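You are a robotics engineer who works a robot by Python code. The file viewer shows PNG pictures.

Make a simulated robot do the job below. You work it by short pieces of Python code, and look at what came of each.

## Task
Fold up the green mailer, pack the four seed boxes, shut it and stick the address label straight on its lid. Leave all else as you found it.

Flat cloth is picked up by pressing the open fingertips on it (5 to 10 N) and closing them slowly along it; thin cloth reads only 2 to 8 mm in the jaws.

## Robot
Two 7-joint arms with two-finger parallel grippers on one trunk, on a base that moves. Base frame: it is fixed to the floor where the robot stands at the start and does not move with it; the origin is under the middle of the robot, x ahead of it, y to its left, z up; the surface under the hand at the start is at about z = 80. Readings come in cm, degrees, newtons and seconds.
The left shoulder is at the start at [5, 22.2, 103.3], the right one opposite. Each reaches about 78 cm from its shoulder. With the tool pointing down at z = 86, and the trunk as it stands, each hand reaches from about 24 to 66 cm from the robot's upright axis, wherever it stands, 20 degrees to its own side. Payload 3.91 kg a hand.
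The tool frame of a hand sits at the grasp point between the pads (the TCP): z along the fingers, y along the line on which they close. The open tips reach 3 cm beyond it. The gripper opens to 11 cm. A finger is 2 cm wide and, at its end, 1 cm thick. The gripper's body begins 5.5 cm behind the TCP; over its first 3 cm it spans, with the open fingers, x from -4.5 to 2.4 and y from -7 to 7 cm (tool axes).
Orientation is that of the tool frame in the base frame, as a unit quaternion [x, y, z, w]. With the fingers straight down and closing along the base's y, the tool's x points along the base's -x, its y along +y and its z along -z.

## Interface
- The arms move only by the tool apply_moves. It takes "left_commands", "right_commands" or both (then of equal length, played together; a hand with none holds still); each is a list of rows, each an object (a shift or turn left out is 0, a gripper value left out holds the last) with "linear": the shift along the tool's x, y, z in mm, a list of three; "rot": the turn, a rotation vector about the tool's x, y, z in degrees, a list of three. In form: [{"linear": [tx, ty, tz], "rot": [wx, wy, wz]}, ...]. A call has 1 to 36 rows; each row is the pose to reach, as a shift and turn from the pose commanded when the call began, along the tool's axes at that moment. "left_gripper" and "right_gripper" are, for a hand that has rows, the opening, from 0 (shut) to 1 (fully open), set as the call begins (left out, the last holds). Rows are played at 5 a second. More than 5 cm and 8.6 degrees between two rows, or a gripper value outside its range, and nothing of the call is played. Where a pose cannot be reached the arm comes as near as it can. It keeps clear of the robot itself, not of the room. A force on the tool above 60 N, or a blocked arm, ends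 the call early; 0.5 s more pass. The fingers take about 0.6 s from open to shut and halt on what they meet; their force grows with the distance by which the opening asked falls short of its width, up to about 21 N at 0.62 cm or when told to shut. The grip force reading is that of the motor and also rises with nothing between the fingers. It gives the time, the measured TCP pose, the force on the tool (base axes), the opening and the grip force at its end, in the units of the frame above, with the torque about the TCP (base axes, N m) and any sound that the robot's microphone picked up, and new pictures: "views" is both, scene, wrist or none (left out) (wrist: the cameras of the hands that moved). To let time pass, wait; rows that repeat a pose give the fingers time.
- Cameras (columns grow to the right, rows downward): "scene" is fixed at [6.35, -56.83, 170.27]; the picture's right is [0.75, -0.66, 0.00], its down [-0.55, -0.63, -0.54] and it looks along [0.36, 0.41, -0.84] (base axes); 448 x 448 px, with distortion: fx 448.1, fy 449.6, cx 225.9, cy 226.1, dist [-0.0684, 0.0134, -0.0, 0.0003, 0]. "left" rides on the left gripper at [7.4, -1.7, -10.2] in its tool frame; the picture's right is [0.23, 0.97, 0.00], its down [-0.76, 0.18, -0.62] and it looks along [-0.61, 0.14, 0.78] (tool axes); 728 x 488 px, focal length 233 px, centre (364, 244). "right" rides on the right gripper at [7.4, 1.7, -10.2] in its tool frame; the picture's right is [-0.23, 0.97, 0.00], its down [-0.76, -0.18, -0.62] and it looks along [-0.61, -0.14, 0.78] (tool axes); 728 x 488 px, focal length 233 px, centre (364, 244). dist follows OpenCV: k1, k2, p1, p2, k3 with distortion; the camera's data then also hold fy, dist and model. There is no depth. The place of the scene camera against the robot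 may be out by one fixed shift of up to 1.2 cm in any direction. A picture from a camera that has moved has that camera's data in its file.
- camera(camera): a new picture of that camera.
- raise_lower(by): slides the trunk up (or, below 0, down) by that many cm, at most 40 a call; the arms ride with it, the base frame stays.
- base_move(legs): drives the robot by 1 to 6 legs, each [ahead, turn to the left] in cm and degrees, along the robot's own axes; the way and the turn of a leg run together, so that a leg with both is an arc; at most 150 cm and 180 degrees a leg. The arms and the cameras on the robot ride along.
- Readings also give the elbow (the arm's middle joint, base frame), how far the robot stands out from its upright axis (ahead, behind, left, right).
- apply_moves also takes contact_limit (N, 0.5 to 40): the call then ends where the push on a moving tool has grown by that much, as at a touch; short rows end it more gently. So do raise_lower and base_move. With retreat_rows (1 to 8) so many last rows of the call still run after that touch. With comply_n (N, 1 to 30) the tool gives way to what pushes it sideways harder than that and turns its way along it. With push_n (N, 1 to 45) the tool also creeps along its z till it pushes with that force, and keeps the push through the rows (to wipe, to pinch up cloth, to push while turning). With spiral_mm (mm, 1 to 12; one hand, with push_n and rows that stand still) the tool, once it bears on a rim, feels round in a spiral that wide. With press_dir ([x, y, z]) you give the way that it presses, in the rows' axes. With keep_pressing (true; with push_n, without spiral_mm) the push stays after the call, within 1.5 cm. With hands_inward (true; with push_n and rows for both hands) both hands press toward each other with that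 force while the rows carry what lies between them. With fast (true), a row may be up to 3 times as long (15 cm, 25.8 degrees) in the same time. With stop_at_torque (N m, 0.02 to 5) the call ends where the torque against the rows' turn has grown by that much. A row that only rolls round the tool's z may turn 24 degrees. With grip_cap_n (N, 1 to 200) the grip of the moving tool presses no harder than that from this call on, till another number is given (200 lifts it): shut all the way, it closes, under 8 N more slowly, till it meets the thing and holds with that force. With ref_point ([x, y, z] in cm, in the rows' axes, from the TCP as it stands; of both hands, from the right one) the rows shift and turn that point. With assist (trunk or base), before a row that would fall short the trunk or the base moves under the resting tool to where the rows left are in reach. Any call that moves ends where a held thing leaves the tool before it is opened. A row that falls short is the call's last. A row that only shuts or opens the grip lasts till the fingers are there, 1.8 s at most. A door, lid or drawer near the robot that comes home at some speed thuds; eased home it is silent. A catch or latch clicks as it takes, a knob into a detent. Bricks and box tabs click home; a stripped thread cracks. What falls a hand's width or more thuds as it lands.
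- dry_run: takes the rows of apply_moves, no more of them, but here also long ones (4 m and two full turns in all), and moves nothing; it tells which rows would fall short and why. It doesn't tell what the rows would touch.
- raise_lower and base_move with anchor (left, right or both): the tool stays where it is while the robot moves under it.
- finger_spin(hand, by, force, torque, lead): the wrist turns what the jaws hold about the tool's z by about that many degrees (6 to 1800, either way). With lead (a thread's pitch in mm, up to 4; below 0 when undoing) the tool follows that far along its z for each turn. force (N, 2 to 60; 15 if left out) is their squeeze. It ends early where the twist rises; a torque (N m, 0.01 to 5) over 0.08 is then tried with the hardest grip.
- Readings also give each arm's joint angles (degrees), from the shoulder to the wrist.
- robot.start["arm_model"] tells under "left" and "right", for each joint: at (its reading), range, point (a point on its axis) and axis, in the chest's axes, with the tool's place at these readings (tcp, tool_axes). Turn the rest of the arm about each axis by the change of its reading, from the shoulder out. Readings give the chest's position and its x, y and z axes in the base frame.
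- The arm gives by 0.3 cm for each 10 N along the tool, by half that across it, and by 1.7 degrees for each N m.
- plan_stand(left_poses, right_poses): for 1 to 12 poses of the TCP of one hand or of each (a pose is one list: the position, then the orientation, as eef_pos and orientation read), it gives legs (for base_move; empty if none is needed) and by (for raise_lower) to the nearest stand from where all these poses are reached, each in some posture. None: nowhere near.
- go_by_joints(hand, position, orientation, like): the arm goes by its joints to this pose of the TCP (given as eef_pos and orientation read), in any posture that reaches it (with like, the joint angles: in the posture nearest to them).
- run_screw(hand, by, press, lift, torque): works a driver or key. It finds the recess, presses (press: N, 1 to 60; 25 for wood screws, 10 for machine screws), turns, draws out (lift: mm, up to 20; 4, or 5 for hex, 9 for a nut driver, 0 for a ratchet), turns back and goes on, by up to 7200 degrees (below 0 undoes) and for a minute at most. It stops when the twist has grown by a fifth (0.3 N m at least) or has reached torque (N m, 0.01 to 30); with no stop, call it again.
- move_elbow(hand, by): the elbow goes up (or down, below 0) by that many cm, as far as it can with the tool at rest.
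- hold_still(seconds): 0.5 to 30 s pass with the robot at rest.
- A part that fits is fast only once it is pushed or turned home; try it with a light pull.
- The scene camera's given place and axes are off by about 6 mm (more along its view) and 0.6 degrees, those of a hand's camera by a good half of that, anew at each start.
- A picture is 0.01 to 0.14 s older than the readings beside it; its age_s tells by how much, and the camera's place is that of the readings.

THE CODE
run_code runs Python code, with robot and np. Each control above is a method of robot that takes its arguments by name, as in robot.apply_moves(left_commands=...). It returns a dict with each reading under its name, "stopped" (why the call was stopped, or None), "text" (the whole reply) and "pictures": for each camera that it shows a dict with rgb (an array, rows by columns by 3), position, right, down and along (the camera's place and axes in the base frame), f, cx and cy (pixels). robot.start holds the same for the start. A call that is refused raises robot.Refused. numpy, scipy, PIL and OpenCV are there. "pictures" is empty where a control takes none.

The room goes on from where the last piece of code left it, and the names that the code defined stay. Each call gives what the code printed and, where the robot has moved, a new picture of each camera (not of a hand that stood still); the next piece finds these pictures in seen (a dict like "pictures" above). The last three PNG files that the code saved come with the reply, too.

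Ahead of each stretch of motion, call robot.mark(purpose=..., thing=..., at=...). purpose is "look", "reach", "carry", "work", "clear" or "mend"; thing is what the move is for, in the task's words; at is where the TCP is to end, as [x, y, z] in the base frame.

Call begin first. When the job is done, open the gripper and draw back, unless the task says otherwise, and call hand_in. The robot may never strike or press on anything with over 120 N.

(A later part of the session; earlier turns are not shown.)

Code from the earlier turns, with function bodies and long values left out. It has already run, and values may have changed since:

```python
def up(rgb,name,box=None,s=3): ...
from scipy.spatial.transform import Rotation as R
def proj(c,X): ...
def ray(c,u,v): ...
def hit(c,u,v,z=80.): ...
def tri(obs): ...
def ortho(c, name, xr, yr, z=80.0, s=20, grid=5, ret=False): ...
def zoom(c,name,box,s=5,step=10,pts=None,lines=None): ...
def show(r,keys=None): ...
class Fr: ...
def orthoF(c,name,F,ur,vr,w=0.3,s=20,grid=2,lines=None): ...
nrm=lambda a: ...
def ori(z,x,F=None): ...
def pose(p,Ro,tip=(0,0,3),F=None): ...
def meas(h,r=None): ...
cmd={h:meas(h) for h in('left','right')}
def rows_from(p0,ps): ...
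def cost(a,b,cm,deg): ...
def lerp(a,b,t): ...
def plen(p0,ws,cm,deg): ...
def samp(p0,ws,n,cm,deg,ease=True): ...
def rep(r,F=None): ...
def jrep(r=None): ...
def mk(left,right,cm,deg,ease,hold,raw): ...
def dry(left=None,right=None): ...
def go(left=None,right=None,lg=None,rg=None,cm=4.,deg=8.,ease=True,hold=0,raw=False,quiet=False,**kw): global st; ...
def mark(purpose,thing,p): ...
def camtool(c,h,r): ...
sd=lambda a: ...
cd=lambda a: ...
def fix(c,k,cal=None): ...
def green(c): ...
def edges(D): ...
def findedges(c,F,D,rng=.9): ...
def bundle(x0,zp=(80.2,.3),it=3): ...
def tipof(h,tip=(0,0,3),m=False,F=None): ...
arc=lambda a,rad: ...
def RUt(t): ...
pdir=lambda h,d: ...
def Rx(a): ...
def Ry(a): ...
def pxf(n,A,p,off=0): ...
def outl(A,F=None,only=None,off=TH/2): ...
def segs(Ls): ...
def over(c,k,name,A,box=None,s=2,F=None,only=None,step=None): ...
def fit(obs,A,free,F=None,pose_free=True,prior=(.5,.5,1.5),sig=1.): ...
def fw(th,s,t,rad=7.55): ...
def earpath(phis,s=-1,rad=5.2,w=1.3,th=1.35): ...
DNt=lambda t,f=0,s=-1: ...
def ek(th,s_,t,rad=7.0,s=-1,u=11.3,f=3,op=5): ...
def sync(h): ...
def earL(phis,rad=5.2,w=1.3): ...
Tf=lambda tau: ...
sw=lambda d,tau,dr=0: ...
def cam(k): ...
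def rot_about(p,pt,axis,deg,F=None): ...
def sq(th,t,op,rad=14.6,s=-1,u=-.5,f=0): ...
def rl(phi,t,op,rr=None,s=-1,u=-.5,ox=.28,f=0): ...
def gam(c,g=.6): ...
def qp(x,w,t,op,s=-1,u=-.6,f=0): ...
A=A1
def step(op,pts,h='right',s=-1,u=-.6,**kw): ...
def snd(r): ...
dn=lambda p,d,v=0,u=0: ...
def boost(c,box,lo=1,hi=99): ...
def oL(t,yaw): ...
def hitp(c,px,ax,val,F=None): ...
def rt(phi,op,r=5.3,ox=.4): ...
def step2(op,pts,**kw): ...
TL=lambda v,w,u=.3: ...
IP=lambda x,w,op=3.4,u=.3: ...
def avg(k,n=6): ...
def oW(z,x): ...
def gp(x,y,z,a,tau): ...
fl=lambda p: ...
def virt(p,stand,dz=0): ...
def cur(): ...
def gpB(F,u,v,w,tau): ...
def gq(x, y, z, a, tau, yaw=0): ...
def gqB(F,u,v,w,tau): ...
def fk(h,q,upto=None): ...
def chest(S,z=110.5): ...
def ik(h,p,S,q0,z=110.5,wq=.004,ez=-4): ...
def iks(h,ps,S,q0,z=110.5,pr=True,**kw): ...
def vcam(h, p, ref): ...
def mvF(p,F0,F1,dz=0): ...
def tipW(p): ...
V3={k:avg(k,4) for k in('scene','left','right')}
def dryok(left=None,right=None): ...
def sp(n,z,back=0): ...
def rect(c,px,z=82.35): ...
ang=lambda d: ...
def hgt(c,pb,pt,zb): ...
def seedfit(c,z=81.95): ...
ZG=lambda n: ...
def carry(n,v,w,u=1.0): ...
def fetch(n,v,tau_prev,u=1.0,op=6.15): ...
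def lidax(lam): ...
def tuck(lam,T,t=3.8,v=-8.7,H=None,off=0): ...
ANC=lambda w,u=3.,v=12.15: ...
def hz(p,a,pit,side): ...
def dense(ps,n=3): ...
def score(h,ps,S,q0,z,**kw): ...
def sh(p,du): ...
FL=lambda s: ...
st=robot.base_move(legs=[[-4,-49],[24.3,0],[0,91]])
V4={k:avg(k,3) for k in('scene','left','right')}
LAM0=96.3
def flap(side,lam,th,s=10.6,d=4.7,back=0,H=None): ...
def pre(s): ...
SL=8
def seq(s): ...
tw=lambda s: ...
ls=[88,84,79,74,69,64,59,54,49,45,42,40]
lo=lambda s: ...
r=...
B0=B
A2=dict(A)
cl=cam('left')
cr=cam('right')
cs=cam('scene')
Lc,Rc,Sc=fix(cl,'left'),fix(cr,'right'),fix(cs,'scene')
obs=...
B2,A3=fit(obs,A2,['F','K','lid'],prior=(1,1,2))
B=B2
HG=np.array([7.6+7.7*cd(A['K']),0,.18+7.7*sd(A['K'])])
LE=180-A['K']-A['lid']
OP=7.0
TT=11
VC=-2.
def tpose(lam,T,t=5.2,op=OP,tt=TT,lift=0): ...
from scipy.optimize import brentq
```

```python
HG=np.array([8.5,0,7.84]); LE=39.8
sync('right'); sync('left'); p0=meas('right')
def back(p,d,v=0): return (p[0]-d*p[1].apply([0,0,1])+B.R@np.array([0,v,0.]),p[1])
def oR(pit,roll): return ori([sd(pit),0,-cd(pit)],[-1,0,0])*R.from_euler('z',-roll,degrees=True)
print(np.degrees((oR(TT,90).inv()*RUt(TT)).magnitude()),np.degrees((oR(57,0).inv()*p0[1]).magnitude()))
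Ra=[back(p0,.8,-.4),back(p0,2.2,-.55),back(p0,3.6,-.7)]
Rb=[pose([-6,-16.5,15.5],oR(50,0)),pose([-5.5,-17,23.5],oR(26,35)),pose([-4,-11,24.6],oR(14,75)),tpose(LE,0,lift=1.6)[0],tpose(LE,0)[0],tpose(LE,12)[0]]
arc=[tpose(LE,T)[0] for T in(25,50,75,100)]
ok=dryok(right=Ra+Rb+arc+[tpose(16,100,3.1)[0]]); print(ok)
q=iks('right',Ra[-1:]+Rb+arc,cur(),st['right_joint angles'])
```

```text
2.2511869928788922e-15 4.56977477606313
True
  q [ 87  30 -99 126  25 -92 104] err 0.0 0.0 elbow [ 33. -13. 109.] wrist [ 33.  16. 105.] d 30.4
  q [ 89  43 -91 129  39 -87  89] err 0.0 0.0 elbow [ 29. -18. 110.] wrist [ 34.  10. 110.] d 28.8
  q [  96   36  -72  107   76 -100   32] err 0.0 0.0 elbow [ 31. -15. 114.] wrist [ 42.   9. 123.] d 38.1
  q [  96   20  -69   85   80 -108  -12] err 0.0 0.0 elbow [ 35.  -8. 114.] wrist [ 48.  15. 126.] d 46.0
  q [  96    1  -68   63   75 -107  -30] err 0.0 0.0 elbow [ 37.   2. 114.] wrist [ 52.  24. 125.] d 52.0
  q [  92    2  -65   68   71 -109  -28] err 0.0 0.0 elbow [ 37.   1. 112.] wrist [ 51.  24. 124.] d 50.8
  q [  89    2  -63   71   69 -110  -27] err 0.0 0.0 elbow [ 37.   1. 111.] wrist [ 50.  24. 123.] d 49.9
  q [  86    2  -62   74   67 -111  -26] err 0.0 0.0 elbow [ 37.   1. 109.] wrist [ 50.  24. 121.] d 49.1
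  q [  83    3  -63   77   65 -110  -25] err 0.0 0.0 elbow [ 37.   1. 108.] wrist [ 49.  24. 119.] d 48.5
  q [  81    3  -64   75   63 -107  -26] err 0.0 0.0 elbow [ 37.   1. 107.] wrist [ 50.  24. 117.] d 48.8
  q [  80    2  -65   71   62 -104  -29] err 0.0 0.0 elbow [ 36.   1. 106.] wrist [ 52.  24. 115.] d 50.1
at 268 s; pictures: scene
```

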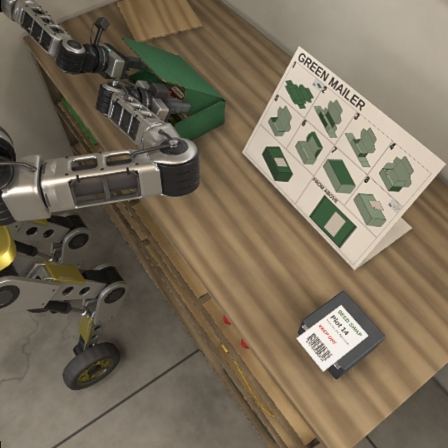

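```python
mark('clear','green mailer, right dust flap',Ra[-1])
r=go(right=Ra,rg=1.7,raw=True,quiet=True)
mark('reach','green mailer, tuck',Rb[3])
if not r['stopped']: r=go(right=Rb[:4],rg=OP,cm=3.5,deg=8,hold=1)
A2=dict(A); A2.update(K=83.3,lid=180-83.3-LE,dR=89)
cr=cam('right'); cs=cam('scene'); over(gam(cr,.7),'right','b.png',A2,(100,0,650,330),2.3,only=['lid','T','dR','K','oR','rR','F']); over(gam(cs,.7),'scene','c.png',A2,(90,0,280,190),5,only=['base','F','K','lid','T','dR','oL','oR','rL','rR'])
```

```text
L tip [-2.77  9.96 11.04] F [ 0.4 -0.1 -0.5] T [0.07 0.11 0.03] w 0.2 g 21.0 err [ 0.01 -0.07 -0.11] 0.4
R tip [-2.18 -2.02 23.2 ] F [-0.3  0.7 -0.4] T [-0.02 -0.    0.  ] w 7.05 g 0.1 err [-0.09 -0.02  0.05] 0.3
  >> right joints allow a turn about the tool's z of: [200.0, -140.0]
at 273 s; pictures: scene, right, b.png, c.png
```

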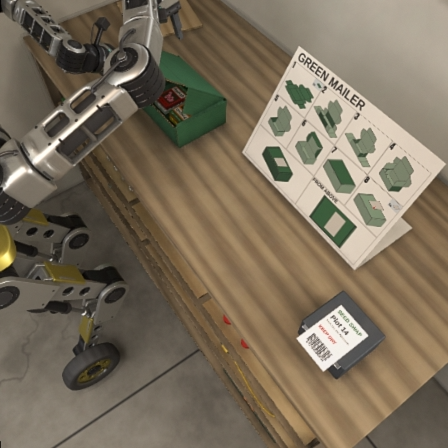

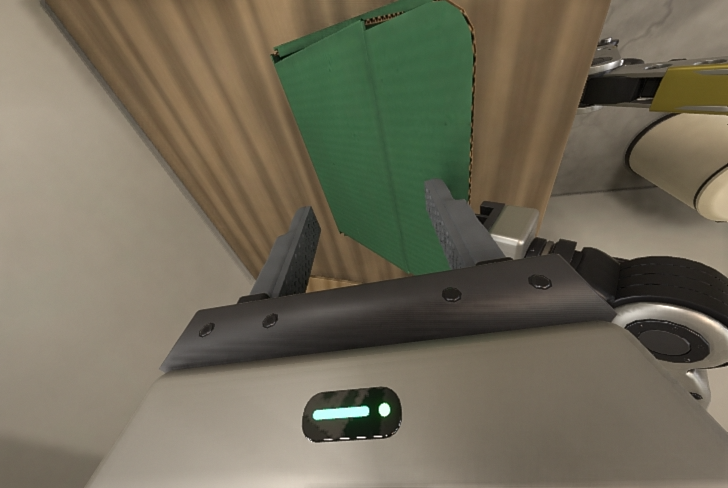

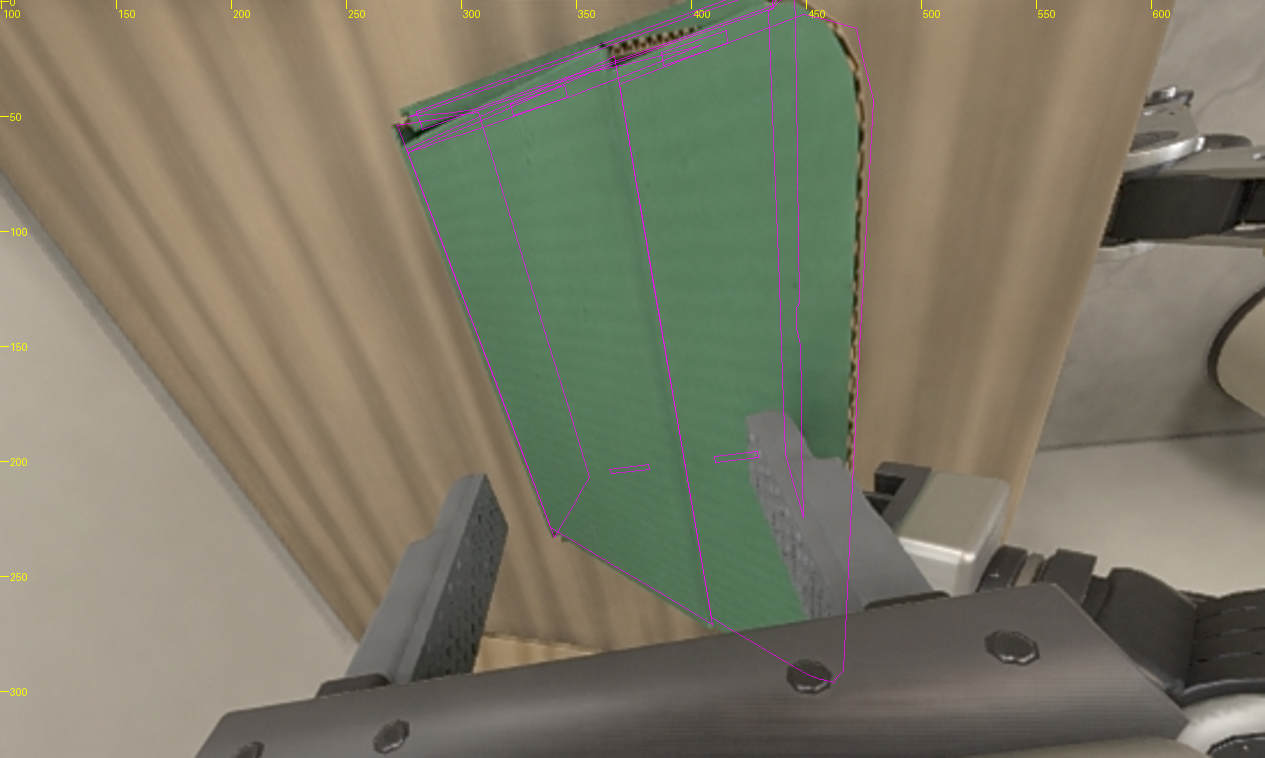

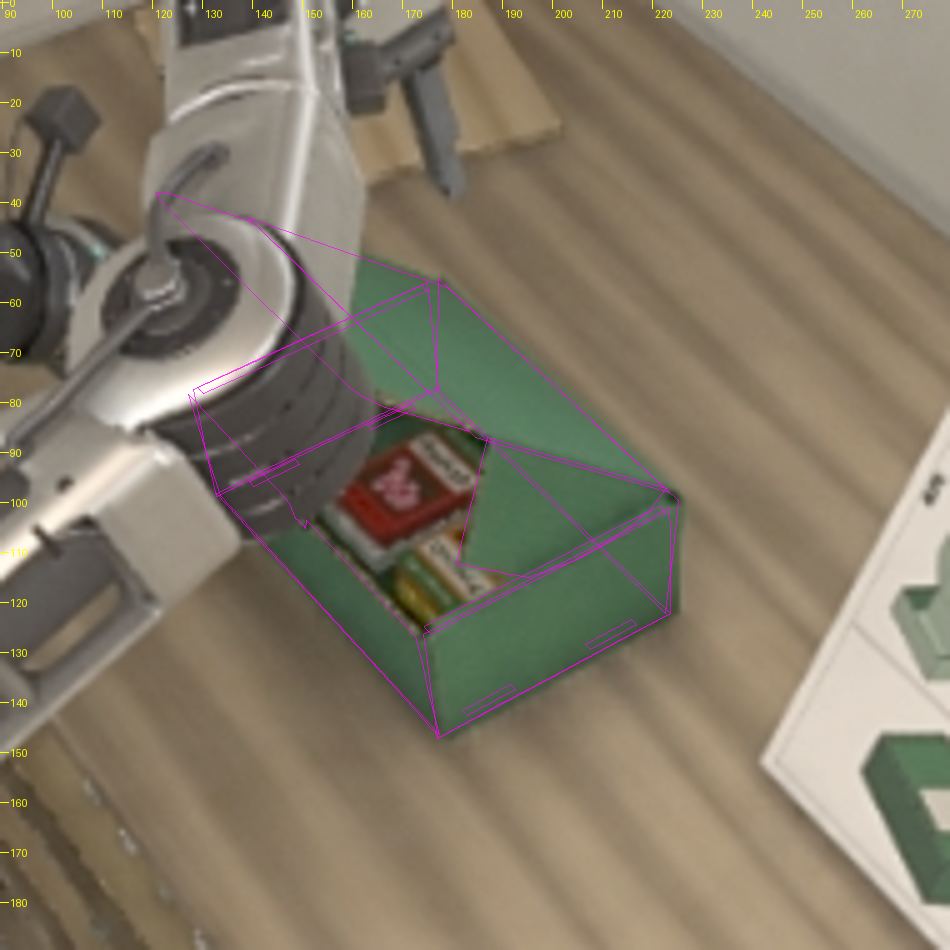

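```python
p0=meas('left')
def oLL(pit,roll,out=0): return ori([sd(pit),-sd(out)*cd(pit),-cd(pit)*cd(out)],[1,0,0])*R.from_euler('z',-roll,degrees=True)
ANC=lambda w,u=3.,v=12.2: pose([u,v,w],ori([0,-sd(16),-cd(16)],[0,1,0]))
print(np.degrees((oLL(0,90,16).inv()*ANC(8)[1]).magnitude()),np.degrees((oLL(59,0).inv()*p0[1]).magnitude()))
La=[back(p0,.8,.4),back(p0,2.2,.55),back(p0,3.5,.8)]
Lb=[pose([-5,18.5,12.5],oLL(52,0)),pose([-.5,19,12.5],oLL(22,48,8)),ANC(10.3,3,13.6),ANC(8.6)]
ok=dryok(left=La+Lb+[ANC(7)]); print(ok)
q=iks('left',La[-1:]+Lb,cur(),st['left_joint angles'])
if ok:
    mark('work','green mailer, tuck',tpose(LE,12)[0])
    r=go(right=[tpose(LE,0)[0],tpose(LE,7)[0],tpose(LE,13)[0]],raw=True)
    mark('clear','green mailer, left dust flap',La[-1])
    r=go(left=La,lg=1.7,raw=True,quiet=True)
    mark('reach','green mailer, left wall',ANC(8))
    r=go(left=Lb,lg=0,cm=3.5,deg=8,hold=1)
    cr=cam('right'); cl=cam('left'); A2.update(T=13,dL=89); over(gam(cr,.7),'right','b.png',A2,(100,0,650,330),2.3,only=['lid','T','dR','K','oR','rR','F']); over(gam(cl,.7),'left','a.png',A2,(150,0,600,330),2.6,only=['lid','T','dL','K','oL','rL','F'])
```

```text
1.3018498788795733e-14 4.980658476950391
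True
  q [  87   47 -101  132 -160   82  100] err 0.0 0.0 elbow [ 32.  66. 109.] wrist [ 35.  37. 104.] d 27.4
  q [  89   64  -99  130 -148   67   81] err 0.0 0.0 elbow [ 26.  71. 110.] wrist [ 37.  45. 106.] d 28.3
  q [  87   52  -82   97 -101   75   94] err 0.0 0.0 elbow [ 30.  68. 110.] wrist [ 51.  48. 113.] d 41.7
  q [ 85  29 -77  57 -85  89 117] err 0.0 0.0 elbow [ 37.  58. 109.] wrist [ 63.  45. 111.] d 53.3
  q [ 83  28 -77  58 -86  87 119] err 0.0 0.0 elbow [ 37.  57. 108.] wrist [ 63.  43. 110.] d 53.2
L tip [-2.64  9.98 11.1 ] F [-0.4  0.1 -3. ] T [ 0.07 -0.19 -0.01] w 0.2 g 21.1 err [ 0.13 -0.04 -0.07] 0.4
R tip [-3.84 -1.82 21.17] F [2.1 0.9 3.8] T [-0.    0.02 -0.02] w 6.98 g 0.1 err [0.11 0.17 0.26] 0.5
  >> right joints allow a turn about the tool's z of: [200.0, -140.0]
L tip [ 3.19 12.35  8.49] F [-0.3 -0.3 -0.8] T [-0.01  0.03 -0.03] w 0.01 g 16.3 err [ 0.2   0.16 -0.11] 0.3
R tip [-4.07 -2.15 21.15] F [0.4 0.1 0.5] T [-0.02  0.01  0.01] w 7.0 g 0.1 err [-0.11 -0.15  0.25] 0.5
  >> left joints allow a turn about the tool's z of: [290.0, -50.0]
at 279 s; pictures: scene, right, left, b.png, a.png
```

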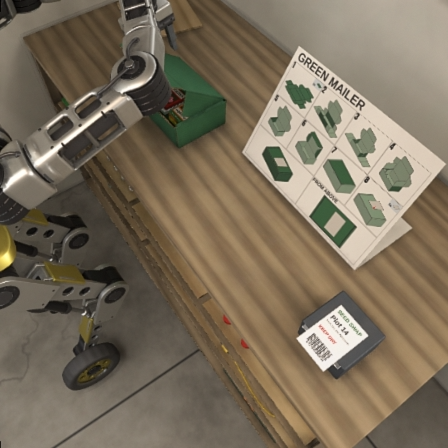

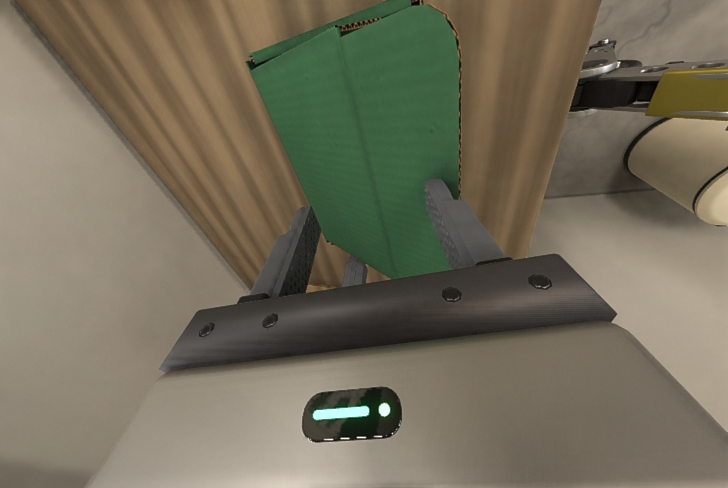

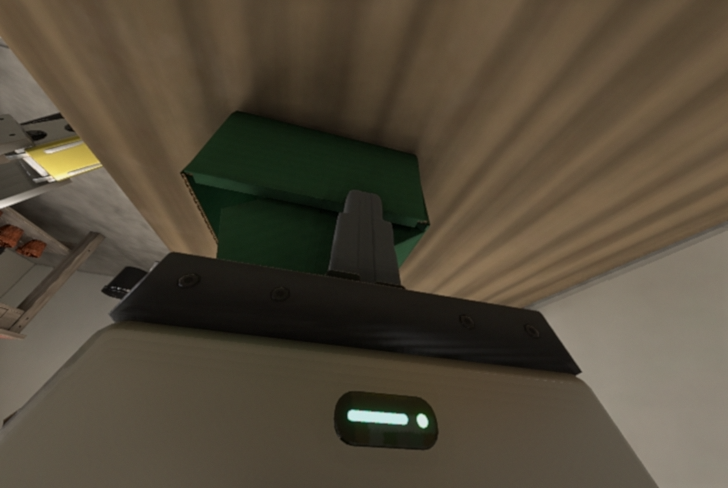

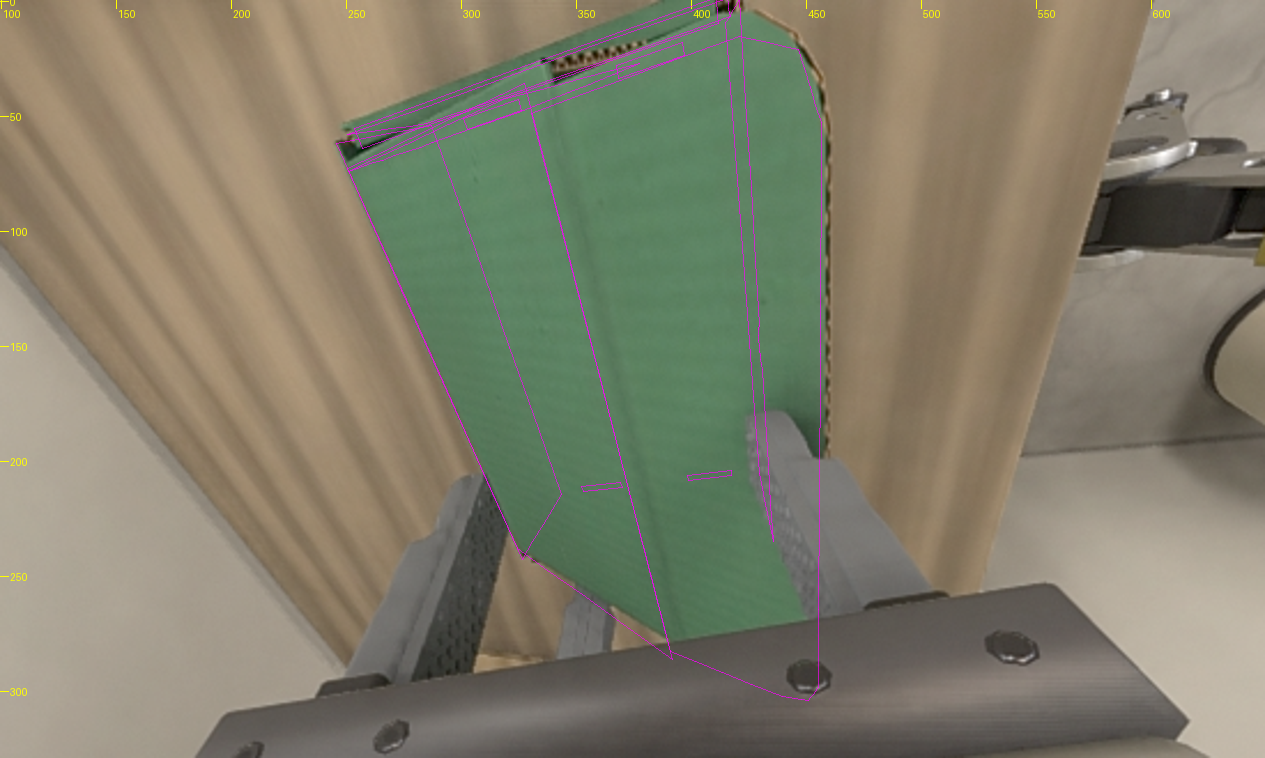

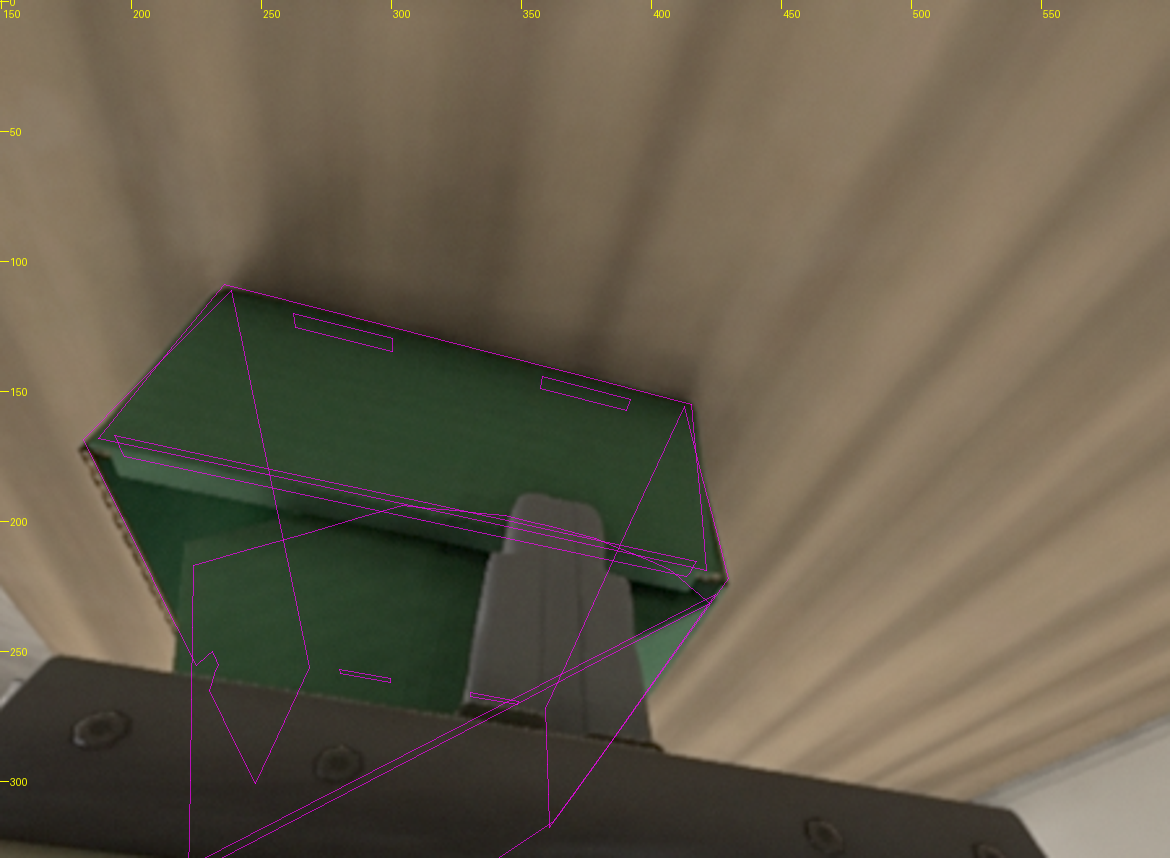

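```python
Lc,Rc=fix(cl,'left'),fix(cr,'right')
obs=[(Rc,(247,62),'K',(15.3,-11.55),-.15),(Rc,(337,25),'lid',(29.4,-10.85),-.15),(Rc,(339,35),'lid',(30.25,-10.15),-.15),(Rc,(360,133),'lid',[(30.25,-10),(30.25,10)],-.15),(Rc,(378,222),'lid',[(30.25,-10),(30.25,10)],-.15),
(Rc,(459,100),'T',[(37.2,-8),(37.2,8)],0),(Rc,(458,185),'T',[(37.2,-8),(37.2,8)],0),(Rc,(325,240),'K',(15.3,11.55),-.15),(Rc,(249,53),'oR',(7.7,-19.45),-.15),
(Lc,(181,171),'F',(-15.25,11.55),0),(Lc,(236,110),'oL',(-7.7,11.8),-.15),(Lc,(415,155),'oL',(7.7,11.8),-.15),(Lc,(429,223),'K',(15.3,11.55),-.15),(Lc,(220,207),'dL',(27.1,17.4),-.15)]
B2,A3=fit(obs,A2,['F','K','lid','T'],prior=(.5,.5,1)); B=B2; A.update(A3)
HG=np.array([7.6+7.7*cd(A['K']),0,.18+7.7*sd(A['K'])]); LE=180-A['K']-A['lid']; print('hinge',HG,'lam',LE,'front wall top u',-7.6-7.65*cd(A['F']))
def tuckL(lam,T,t=3.3,v=8.55,off=0):
    S_,N_=lidax(lam); T_=cd(T)*S_+sd(T)*N_; O_=sd(T)*S_-cd(T)*N_
    return pose(HG+14.95*S_+t*T_+off*O_+[0,v,0],ori([0,-1,0],-T_))
T0=A['T']
Lc_=[pose([0,16,13],ori([0,-sd(48),-cd(48)],[.35,1,0])),tuckL(LE,T0,v=15),tuckL(LE,T0,v=12)]
tws=[tuckL(LE,T0),tuckL(LE-1,35),tuckL(LE-2,70),tuckL(LE-4,99),tuckL(20,99),tuckL(20,95,v=13)]
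q=iks('left',dense([cmd['left']]+Lc_,2)+tws,cur(),st['left_joint angles']); print(dryok(left=Lc_+tws[:3]))
```

```text
fit [58.37 25.13 80.  ] -3.49 d [ 0.02 -0.26  0.  ] {'F': np.float64(85.4), 'K': np.float64(85.6), 'lid': np.float64(57.4), 'T': np.float64(2.4)} res [ -2.9  -2.8 -10.    1.8   0.6   4.1  -1.8  -4.8   0.1  -0.2   1.3   1.6
  -1.7  -1.2  -0.1   0.4  -0.5  -1.    0.4  -0.4  -1.7   0.9   0.9   1.4]
hinge [8.19668043 0.         7.85684652] lam 37.06314442595461 front wall top u -8.21608670677792
  q [ 88  28 -88  58 -78  83 118] err 0.0 0.0 elbow [ 37.  57. 110.] wrist [ 63.  43. 110.] d 53.2
  q [ 82  39 -78  65 -70  79  99] err 0.0 0.0 elbow [ 34.  62. 108.] wrist [ 61.  51. 109.] d 51.6
  q [ 76  44 -69  62 -57  82  76] err 0.0 0.0 elbow [ 32.  65. 106.] wrist [ 60.  57. 108.] d 52.2
  q [ 64  53 -60  72 -40  76  57] err 0.0 0.0 elbow [ 28.  68. 103.] wrist [ 56.  61. 104.] d 49.8
  q [ 52  54 -52  75 -21  77  34] err 0.0 0.0 elbow [ 26.  69. 100.] wrist [54. 62. 99.] d 49.0
  q [ 54  54 -56  76 -20  74  33] err 0.0 0.0 elbow [ 26.  69. 100.] wrist [54. 61. 99.] d 48.5
  q [ 56  54 -60  78 -18  71  32] err 0.0 0.0 elbow [ 27.  69. 101.] wrist [54. 59. 99.] d 48.0
  q [ 58  53 -64  82 -17  65  31] err 0.0 0.0 elbow [ 28.  68. 101.] wrist [54. 56. 99.] d 46.9
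  q [ 53  52 -61  82 -19  65  -3] err 0.0 0.0 elbow [ 27.  68. 100.] wrist [53. 56. 97.] d 46.8
  q [ 50  49 -58  78 -22  67 -41] err 0.0 0.0 elbow [27. 67. 98.] wrist [53. 56. 95.] d 47.9
  q [ 50  46 -57  73 -23  70 -73] err 0.0 0.0 elbow [28. 66. 97.] wrist [55. 56. 93.] d 49.4
  q [ 48  46 -60  71 -22  70 -91] err 0.0 0.0 elbow [27. 66. 96.] wrist [54. 56. 90.] d 49.9
  q [ 50  50 -65  67 -17  76 -91] err 0.0 0.0 elbow [27. 67. 98.] wrist [54. 60. 90.] d 51.0
True
at 279 s; pictures: scene
```

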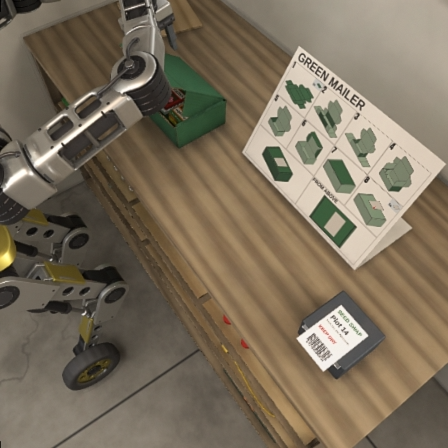

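```python
def onlid(c,px,F,H,lam):
    S_,N_=lidax(lam); o=F.l(np.asarray(c['position'])); d=F.R.T@ray(c,*px); P=o+d*((H-o)@N_)/(d@N_); return round((P-H)@S_,2),round(abs(P[1])-10.7,2)
H0=np.array([8.05,0,7.87])
c=fix(V4['left'],'left'); print([onlid(c,p,B0,H0,96.3) for p in((0,136),(50,170),(99,204),(182,178))])
c=fix(V3['left'],'left'); print([onlid(c,p,B0,H0,96.3) for p in((0,132),(148,232),(220,199))])
zoom(gam(cr,.7),'a.png',(300,0,420,70),9,10)
```

```text
[(np.float64(13.64), np.float64(1.94)), (np.float64(12.9), np.float64(3.89)), (np.float64(11.93), np.float64(6.57)), (np.float64(6.52), np.float64(6.62))]
[(np.float64(14.22), np.float64(0.63)), (np.float64(12.03), np.float64(6.62)), (np.float64(7.17), np.float64(6.59))]
at 279 s; pictures: a.png
```

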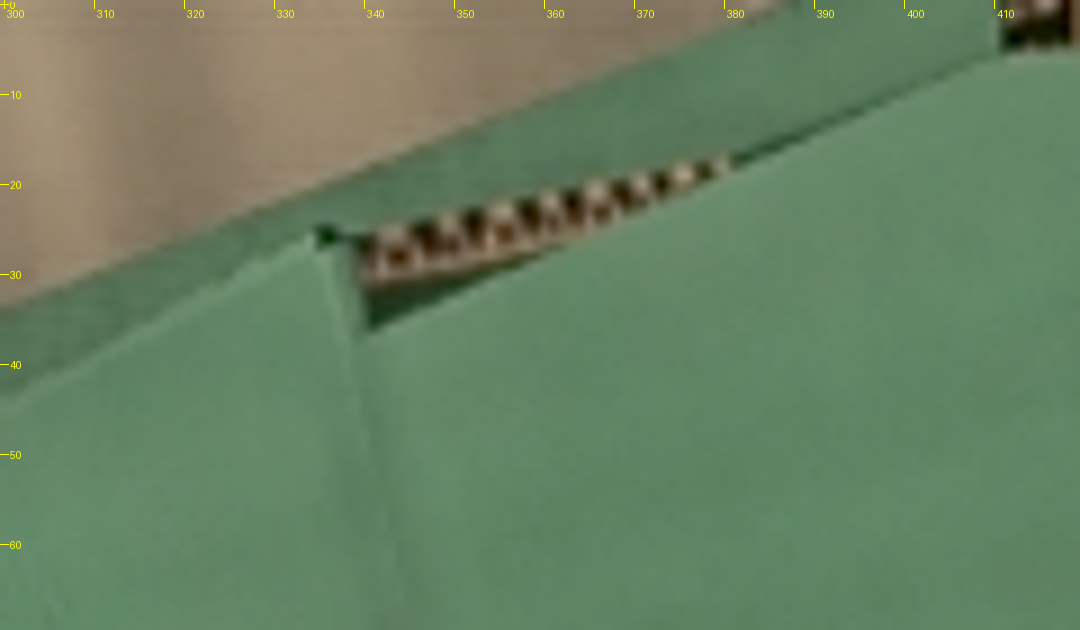

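```python
sync('left')
Lc_=[pose([0,16,13],ori([0,-sd(48),-cd(48)],[.35,1,0])),tuckL(LE,T0,3.8,v=14.5),tuckL(LE,T0,3.8,v=11.6)]
mark('reach','green mailer, tuck',tuckL(LE,T0,3.8))
r=go(left=Lc_,lg=3,cm=3,deg=8,hold=1)
cl=cam('left'); cr=cam('right'); over(gam(cl,.6),'left','a.png',A,(150,30,600,330),2.8,only=['lid','T','dL','K','oL','rL','F'])
```

```text
L tip [-7.06 11.52 18.93] F [-0.4 -0.4  0.1] T [-0.01 -0.    0.  ] w 2.97 g 0.0 err [-0.2  -0.08 -0.1 ] 0.2
R tip [-4.1  -1.89 21.14] F [1.  0.8 1.2] T [ 0.04  0.04 -0.03] w 7.0 g 0.0 err [-0.11 -0.16  0.24] 0.5
  >> left joints allow a turn about the tool's z of: [230.0, -150.0]
at 282 s; pictures: scene, left, a.png
```

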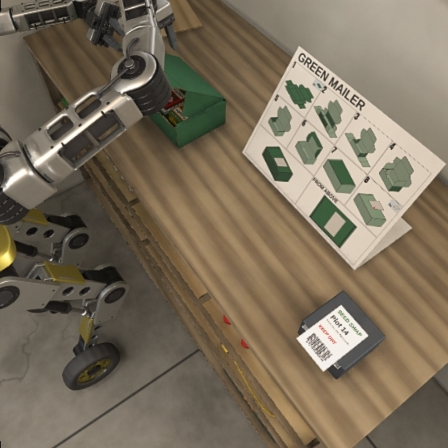

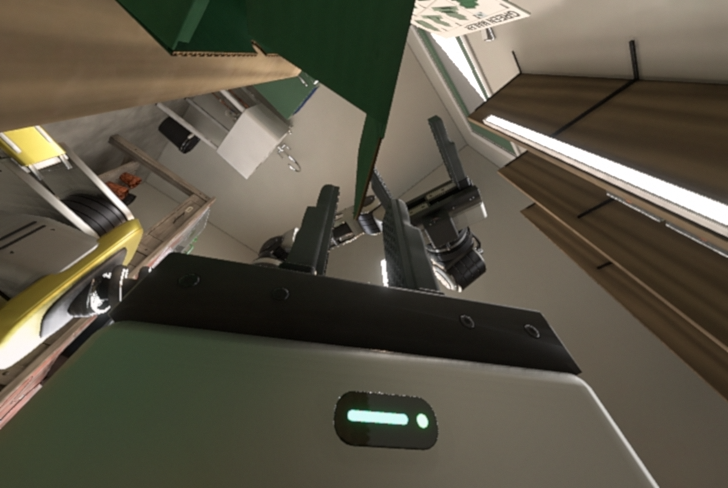

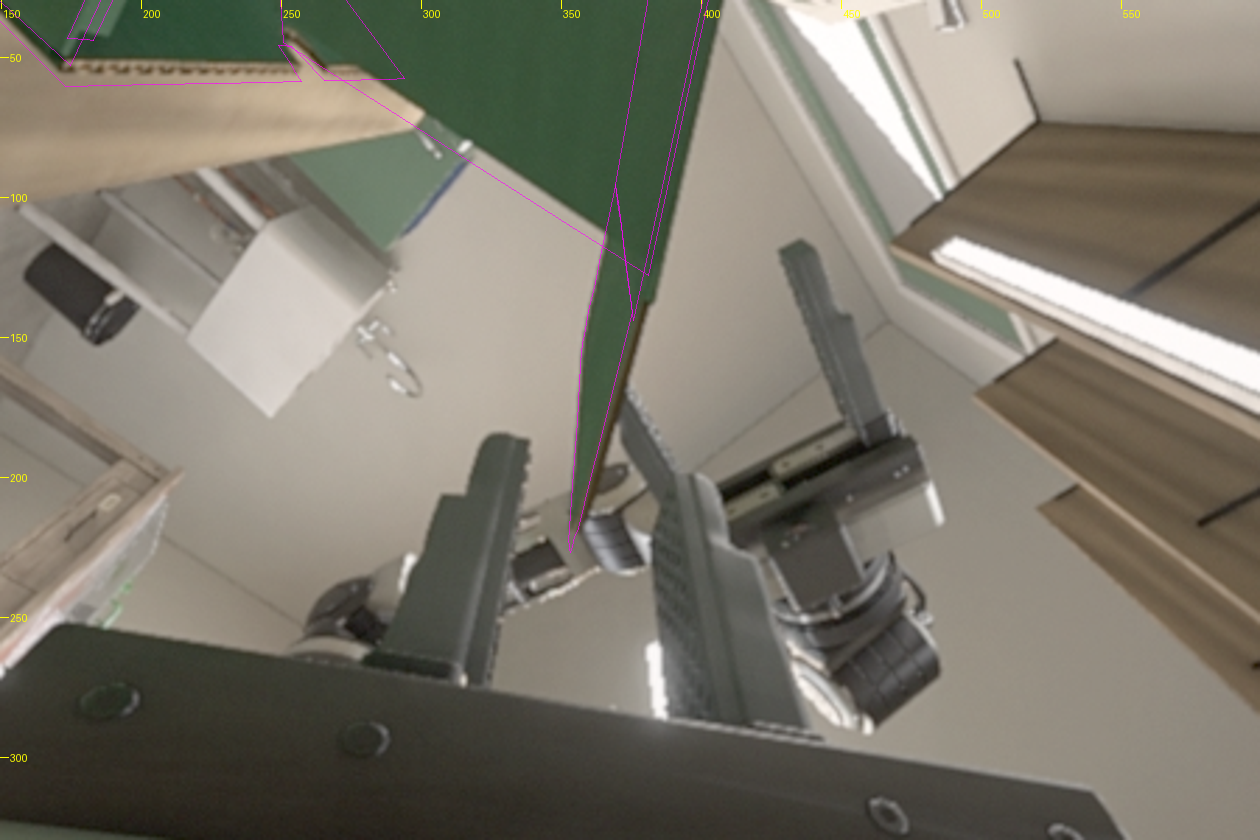

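```python
import inspect
rep(st)
print(st['left_joint angles'],st['right_joint angles'])
cl=avg('left',4); cr=avg('right',4); cs=avg('scene',4)
zoom(cl,'l.png',(0,0,728,488),1.5,50); zoom(cr,'r.png',(0,0,728,488),1.5,50); zoom(cs,'s.png',(0,0,448,448),2,50)
```

```text
L tip [-7.06 11.52 18.93] F [-0.4 -0.4  0.1] T [-0.01 -0.    0.  ] w 2.97 g 0.0 err [-0.2  -0.08 -0.1 ] 0.2
R tip [-4.1  -1.89 21.14] F [1.  0.8 1.2] T [ 0.04  0.04 -0.03] w 7.0 g 0.0 err [-0.11 -0.16  0.24] 0.5
  >> left joints allow a turn about the tool's z of: [230.0, -150.0]
[50.4, 53.4, -52.1, 81.0, -22.9, 70.5, 35.2] [106.0, 6.3, -89.7, 71.6, 94.5, -92.3, -23.6]
at 282 s; pictures: l.png, r.png, s.png
```

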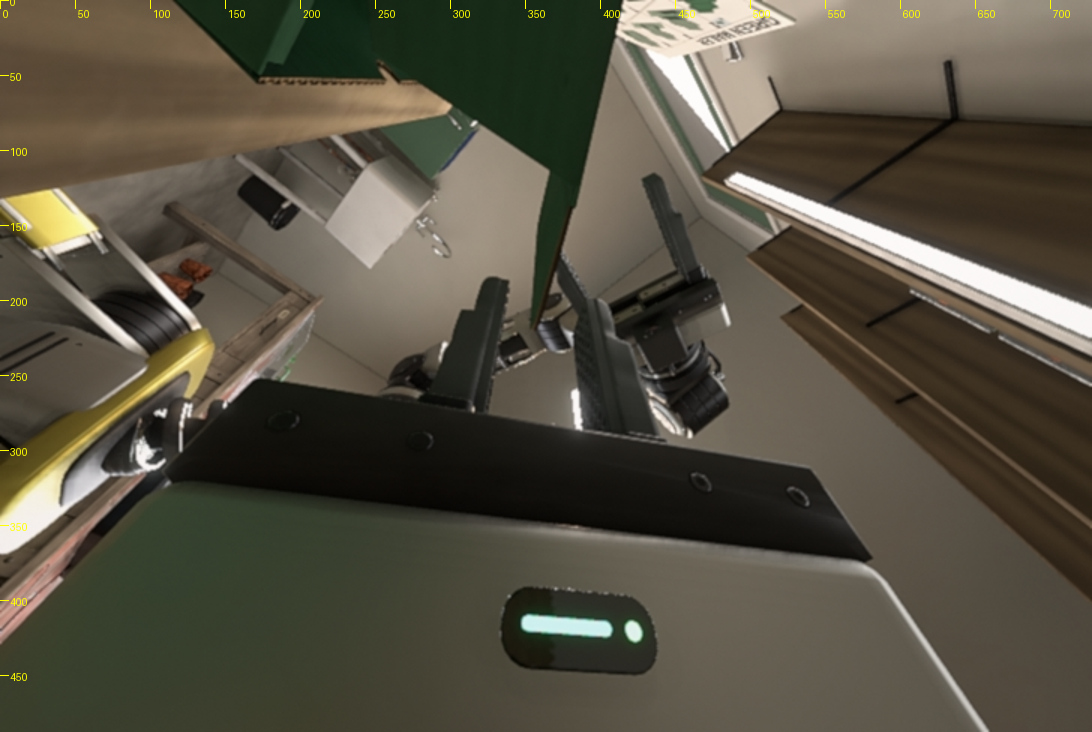

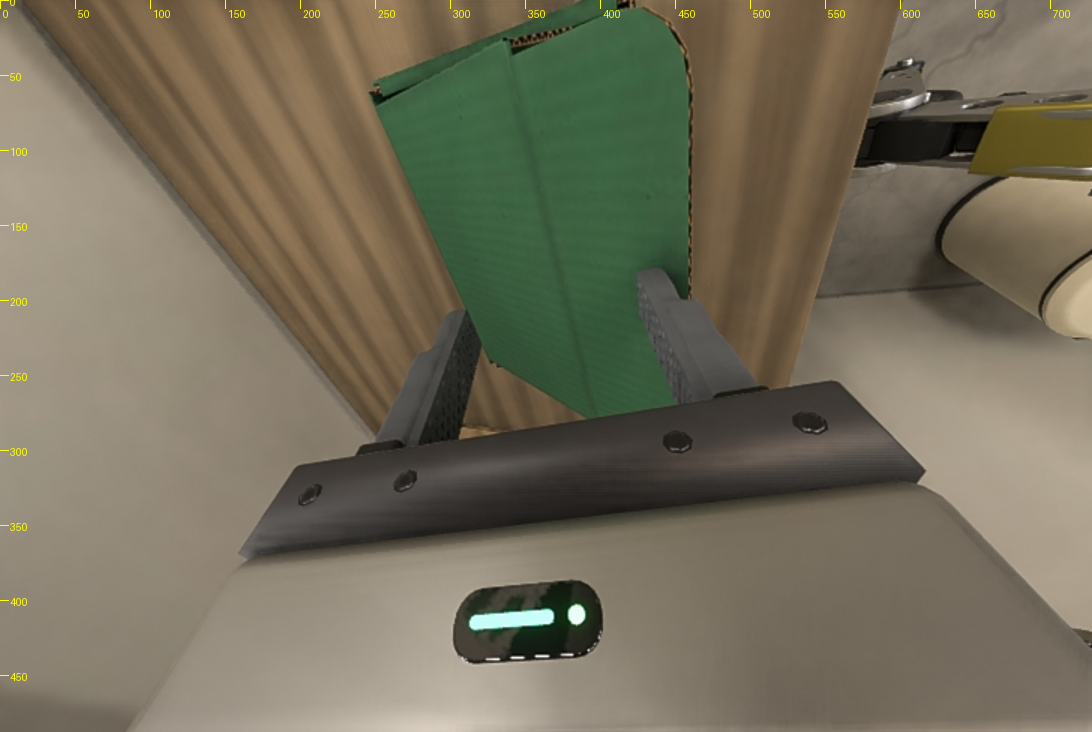

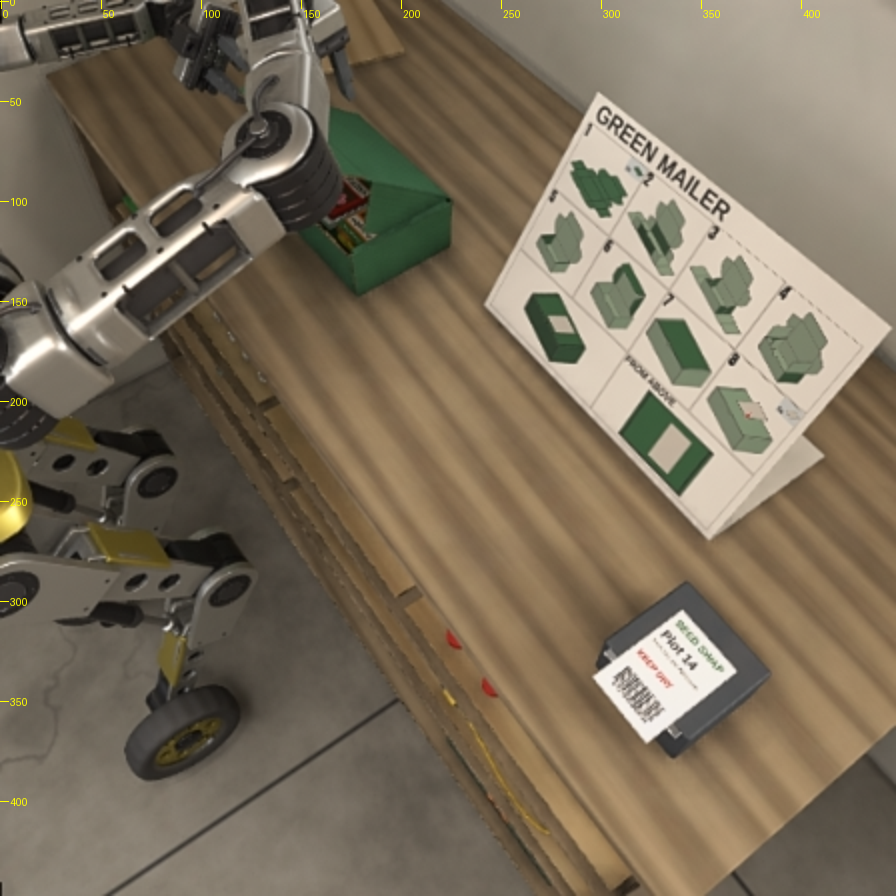

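```python
p=tuckL(LE,T0,3.8)
if dryok(left=[p]):
    mark('reach','mailer tuck flap',p)
    r=go(left=[p],cm=1.5,contact_limit=5)
    if not r['stopped']:
        r=go(lg=0,hold=1)
cl=avg('left',3); zoom(cl,'l.png',(150,0,550,330),2.5,50)
```

```text
L tip [-7.06  8.61 19.02] F [ 0.1 -0.3 -0.2] T [0.03 0.   0.01] w 2.97 g 0.0 err [-0.2   0.06 -0.01] 0.1
R tip [-4.1  -1.88 21.14] F [0.1 0.4 0.7] T [-0.    0.05 -0.01] w 7.0 g 0.1 err [-0.11 -0.16  0.24] 0.5
  >> left joints allow a turn about the tool's z of: [230.0, -180.0]
L tip [-7.03  8.63 19.07] F [ 1.6 -0.8  0.5] T [-0.03 -0.04  0.05] w 0.22 g 20.8 err [-0.17  0.08  0.04] 0.2
R tip [-4.09 -1.87 21.11] F [ 0.7  0.1 -0.1] T [-0.01 -0.    0.01] w 7.0 g 0.1 err [-0.11 -0.15  0.21] 0.5
  >> left_mean force: [0.2, -0.08, 0.77] | right_mean force: [0.06, 0.16, 0.48] | left joints allow a turn about the tool's z of: [230.0, -180.0]
at 284 s; pictures: scene, left, l.png
```

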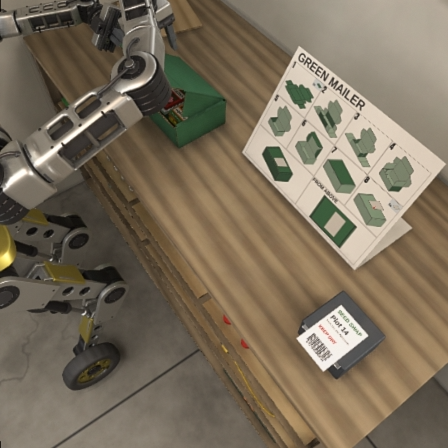

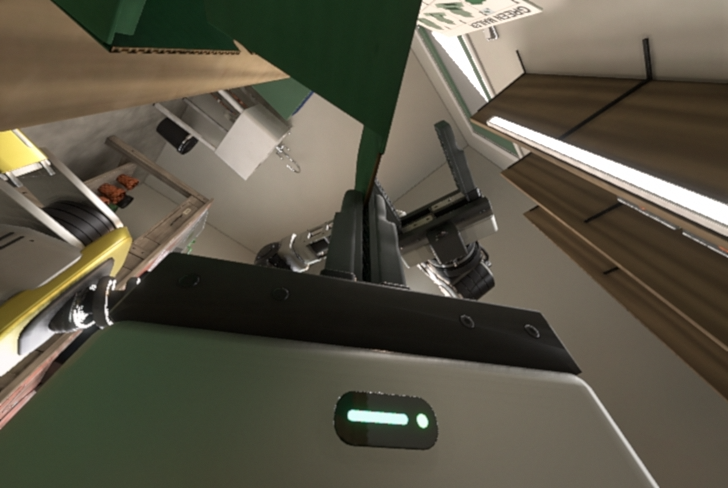

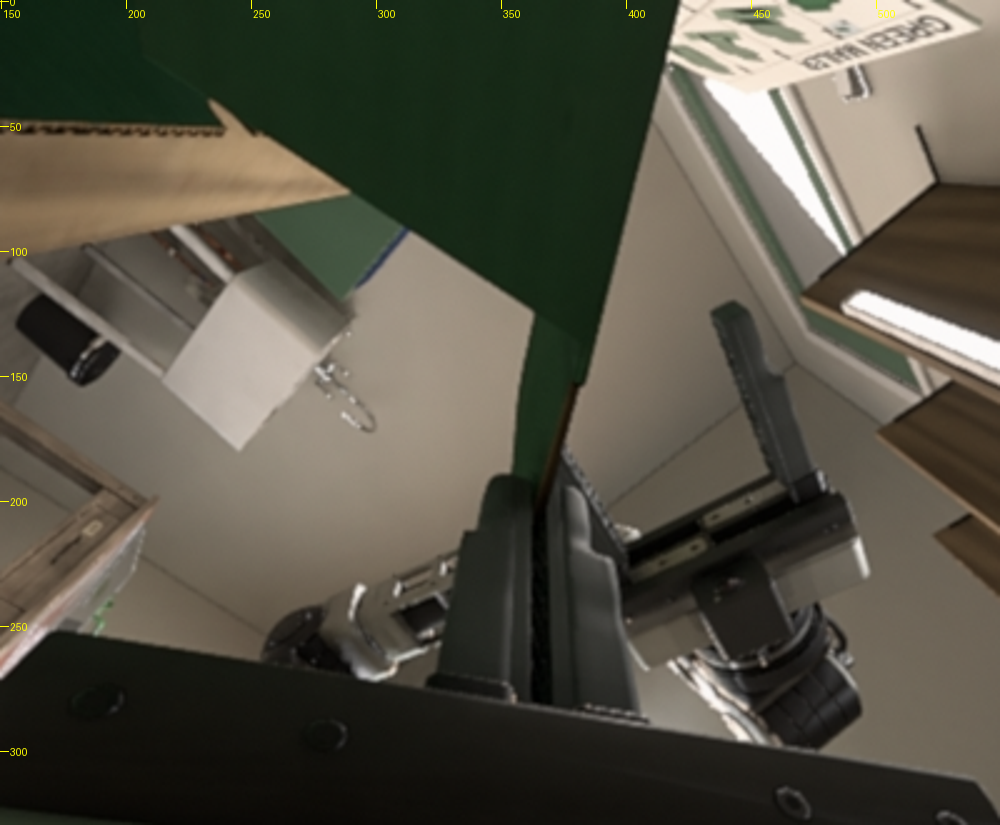

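```python
ANR=lambda w,u=3.,v=-12.15,t=19: pose([u,v,w],ori([0,sd(t),-cd(t)],[0,-1,0]))
ps=[pose([-3.5,-4,22.4],ori([sd(9),sd(3),-1],[0,-1,0])),pose([-0.5,-11,20.5],ori([sd(4),sd(12),-1],[0,-1,0])),ANR(14.5,2.6,-13.2),ANR(9.3)]
if dryok(right=ps+[ANR(7.5)]):
    mark('reach','mailer right side wall (steady it)',ANR(8))
    r=go(right=ps,rg=0,cm=3.5)
    cr=avg('right',3); over(cr,'right','r.png',dict(A,lid=LE),s=1.5)
```

```text
L tip [-7.07  8.63 19.06] F [-0.9 -0.5  1.6] T [-0.03 -0.01 -0.01] w 0.22 g 20.7 err [-0.21  0.08  0.03] 0.2
R tip [  3.1  -12.11   9.37] F [0.3 0.6 0.3] T [ 0.02 -0.02 -0.03] w 0.0 g 16.2 err [0.1  0.03 0.06] 0.4
  >> right joints allow a turn about the tool's z of: [230.0, -110.0]
at 287 s; pictures: scene, right, r.png
```

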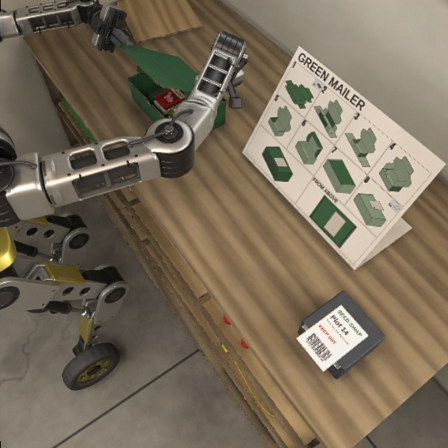

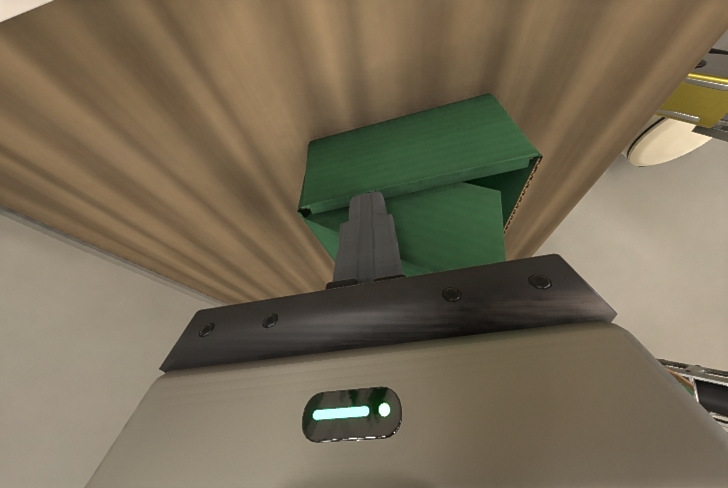

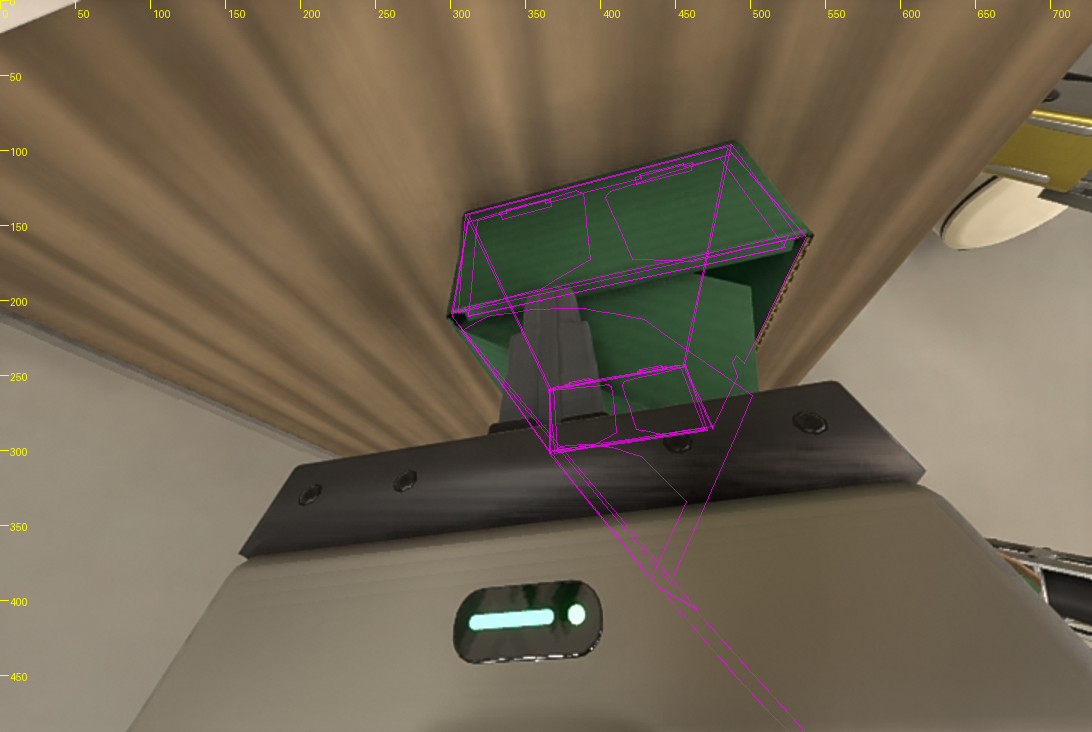

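```python
mark('work','mailer right side wall (steady it)',ANR(8))
r=go(right=[ANR(7.3,v=-12.0)],cm=.5,ease=False,contact_limit=7)
cr=avg('right',3); zoom(cr,'r.png',(270,70,570,290),3.5,20)
```

```text
L tip [-7.07  8.63 19.06] F [-0.3  0.4  1.1] T [ 0.   -0.05  0.  ] w 0.22 g 21.0 err [-0.21  0.08  0.03] 0.2
R tip [  2.97 -12.18   7.94] F [-0.3 -0.8  1.4] T [ 0.02  0.   -0.01] w 0.0 g 15.7 err [-0.   -0.03  0.08] 0.0
  >> right joints allow a turn about the tool's z of: [230.0, -110.0] | stopped in row 5 (right hand): the force on the tool changed by as much as was asked; the commanded pose now lies on the row's line, as far along as the tool got
at 288 s; pictures: scene, right, r.png
```

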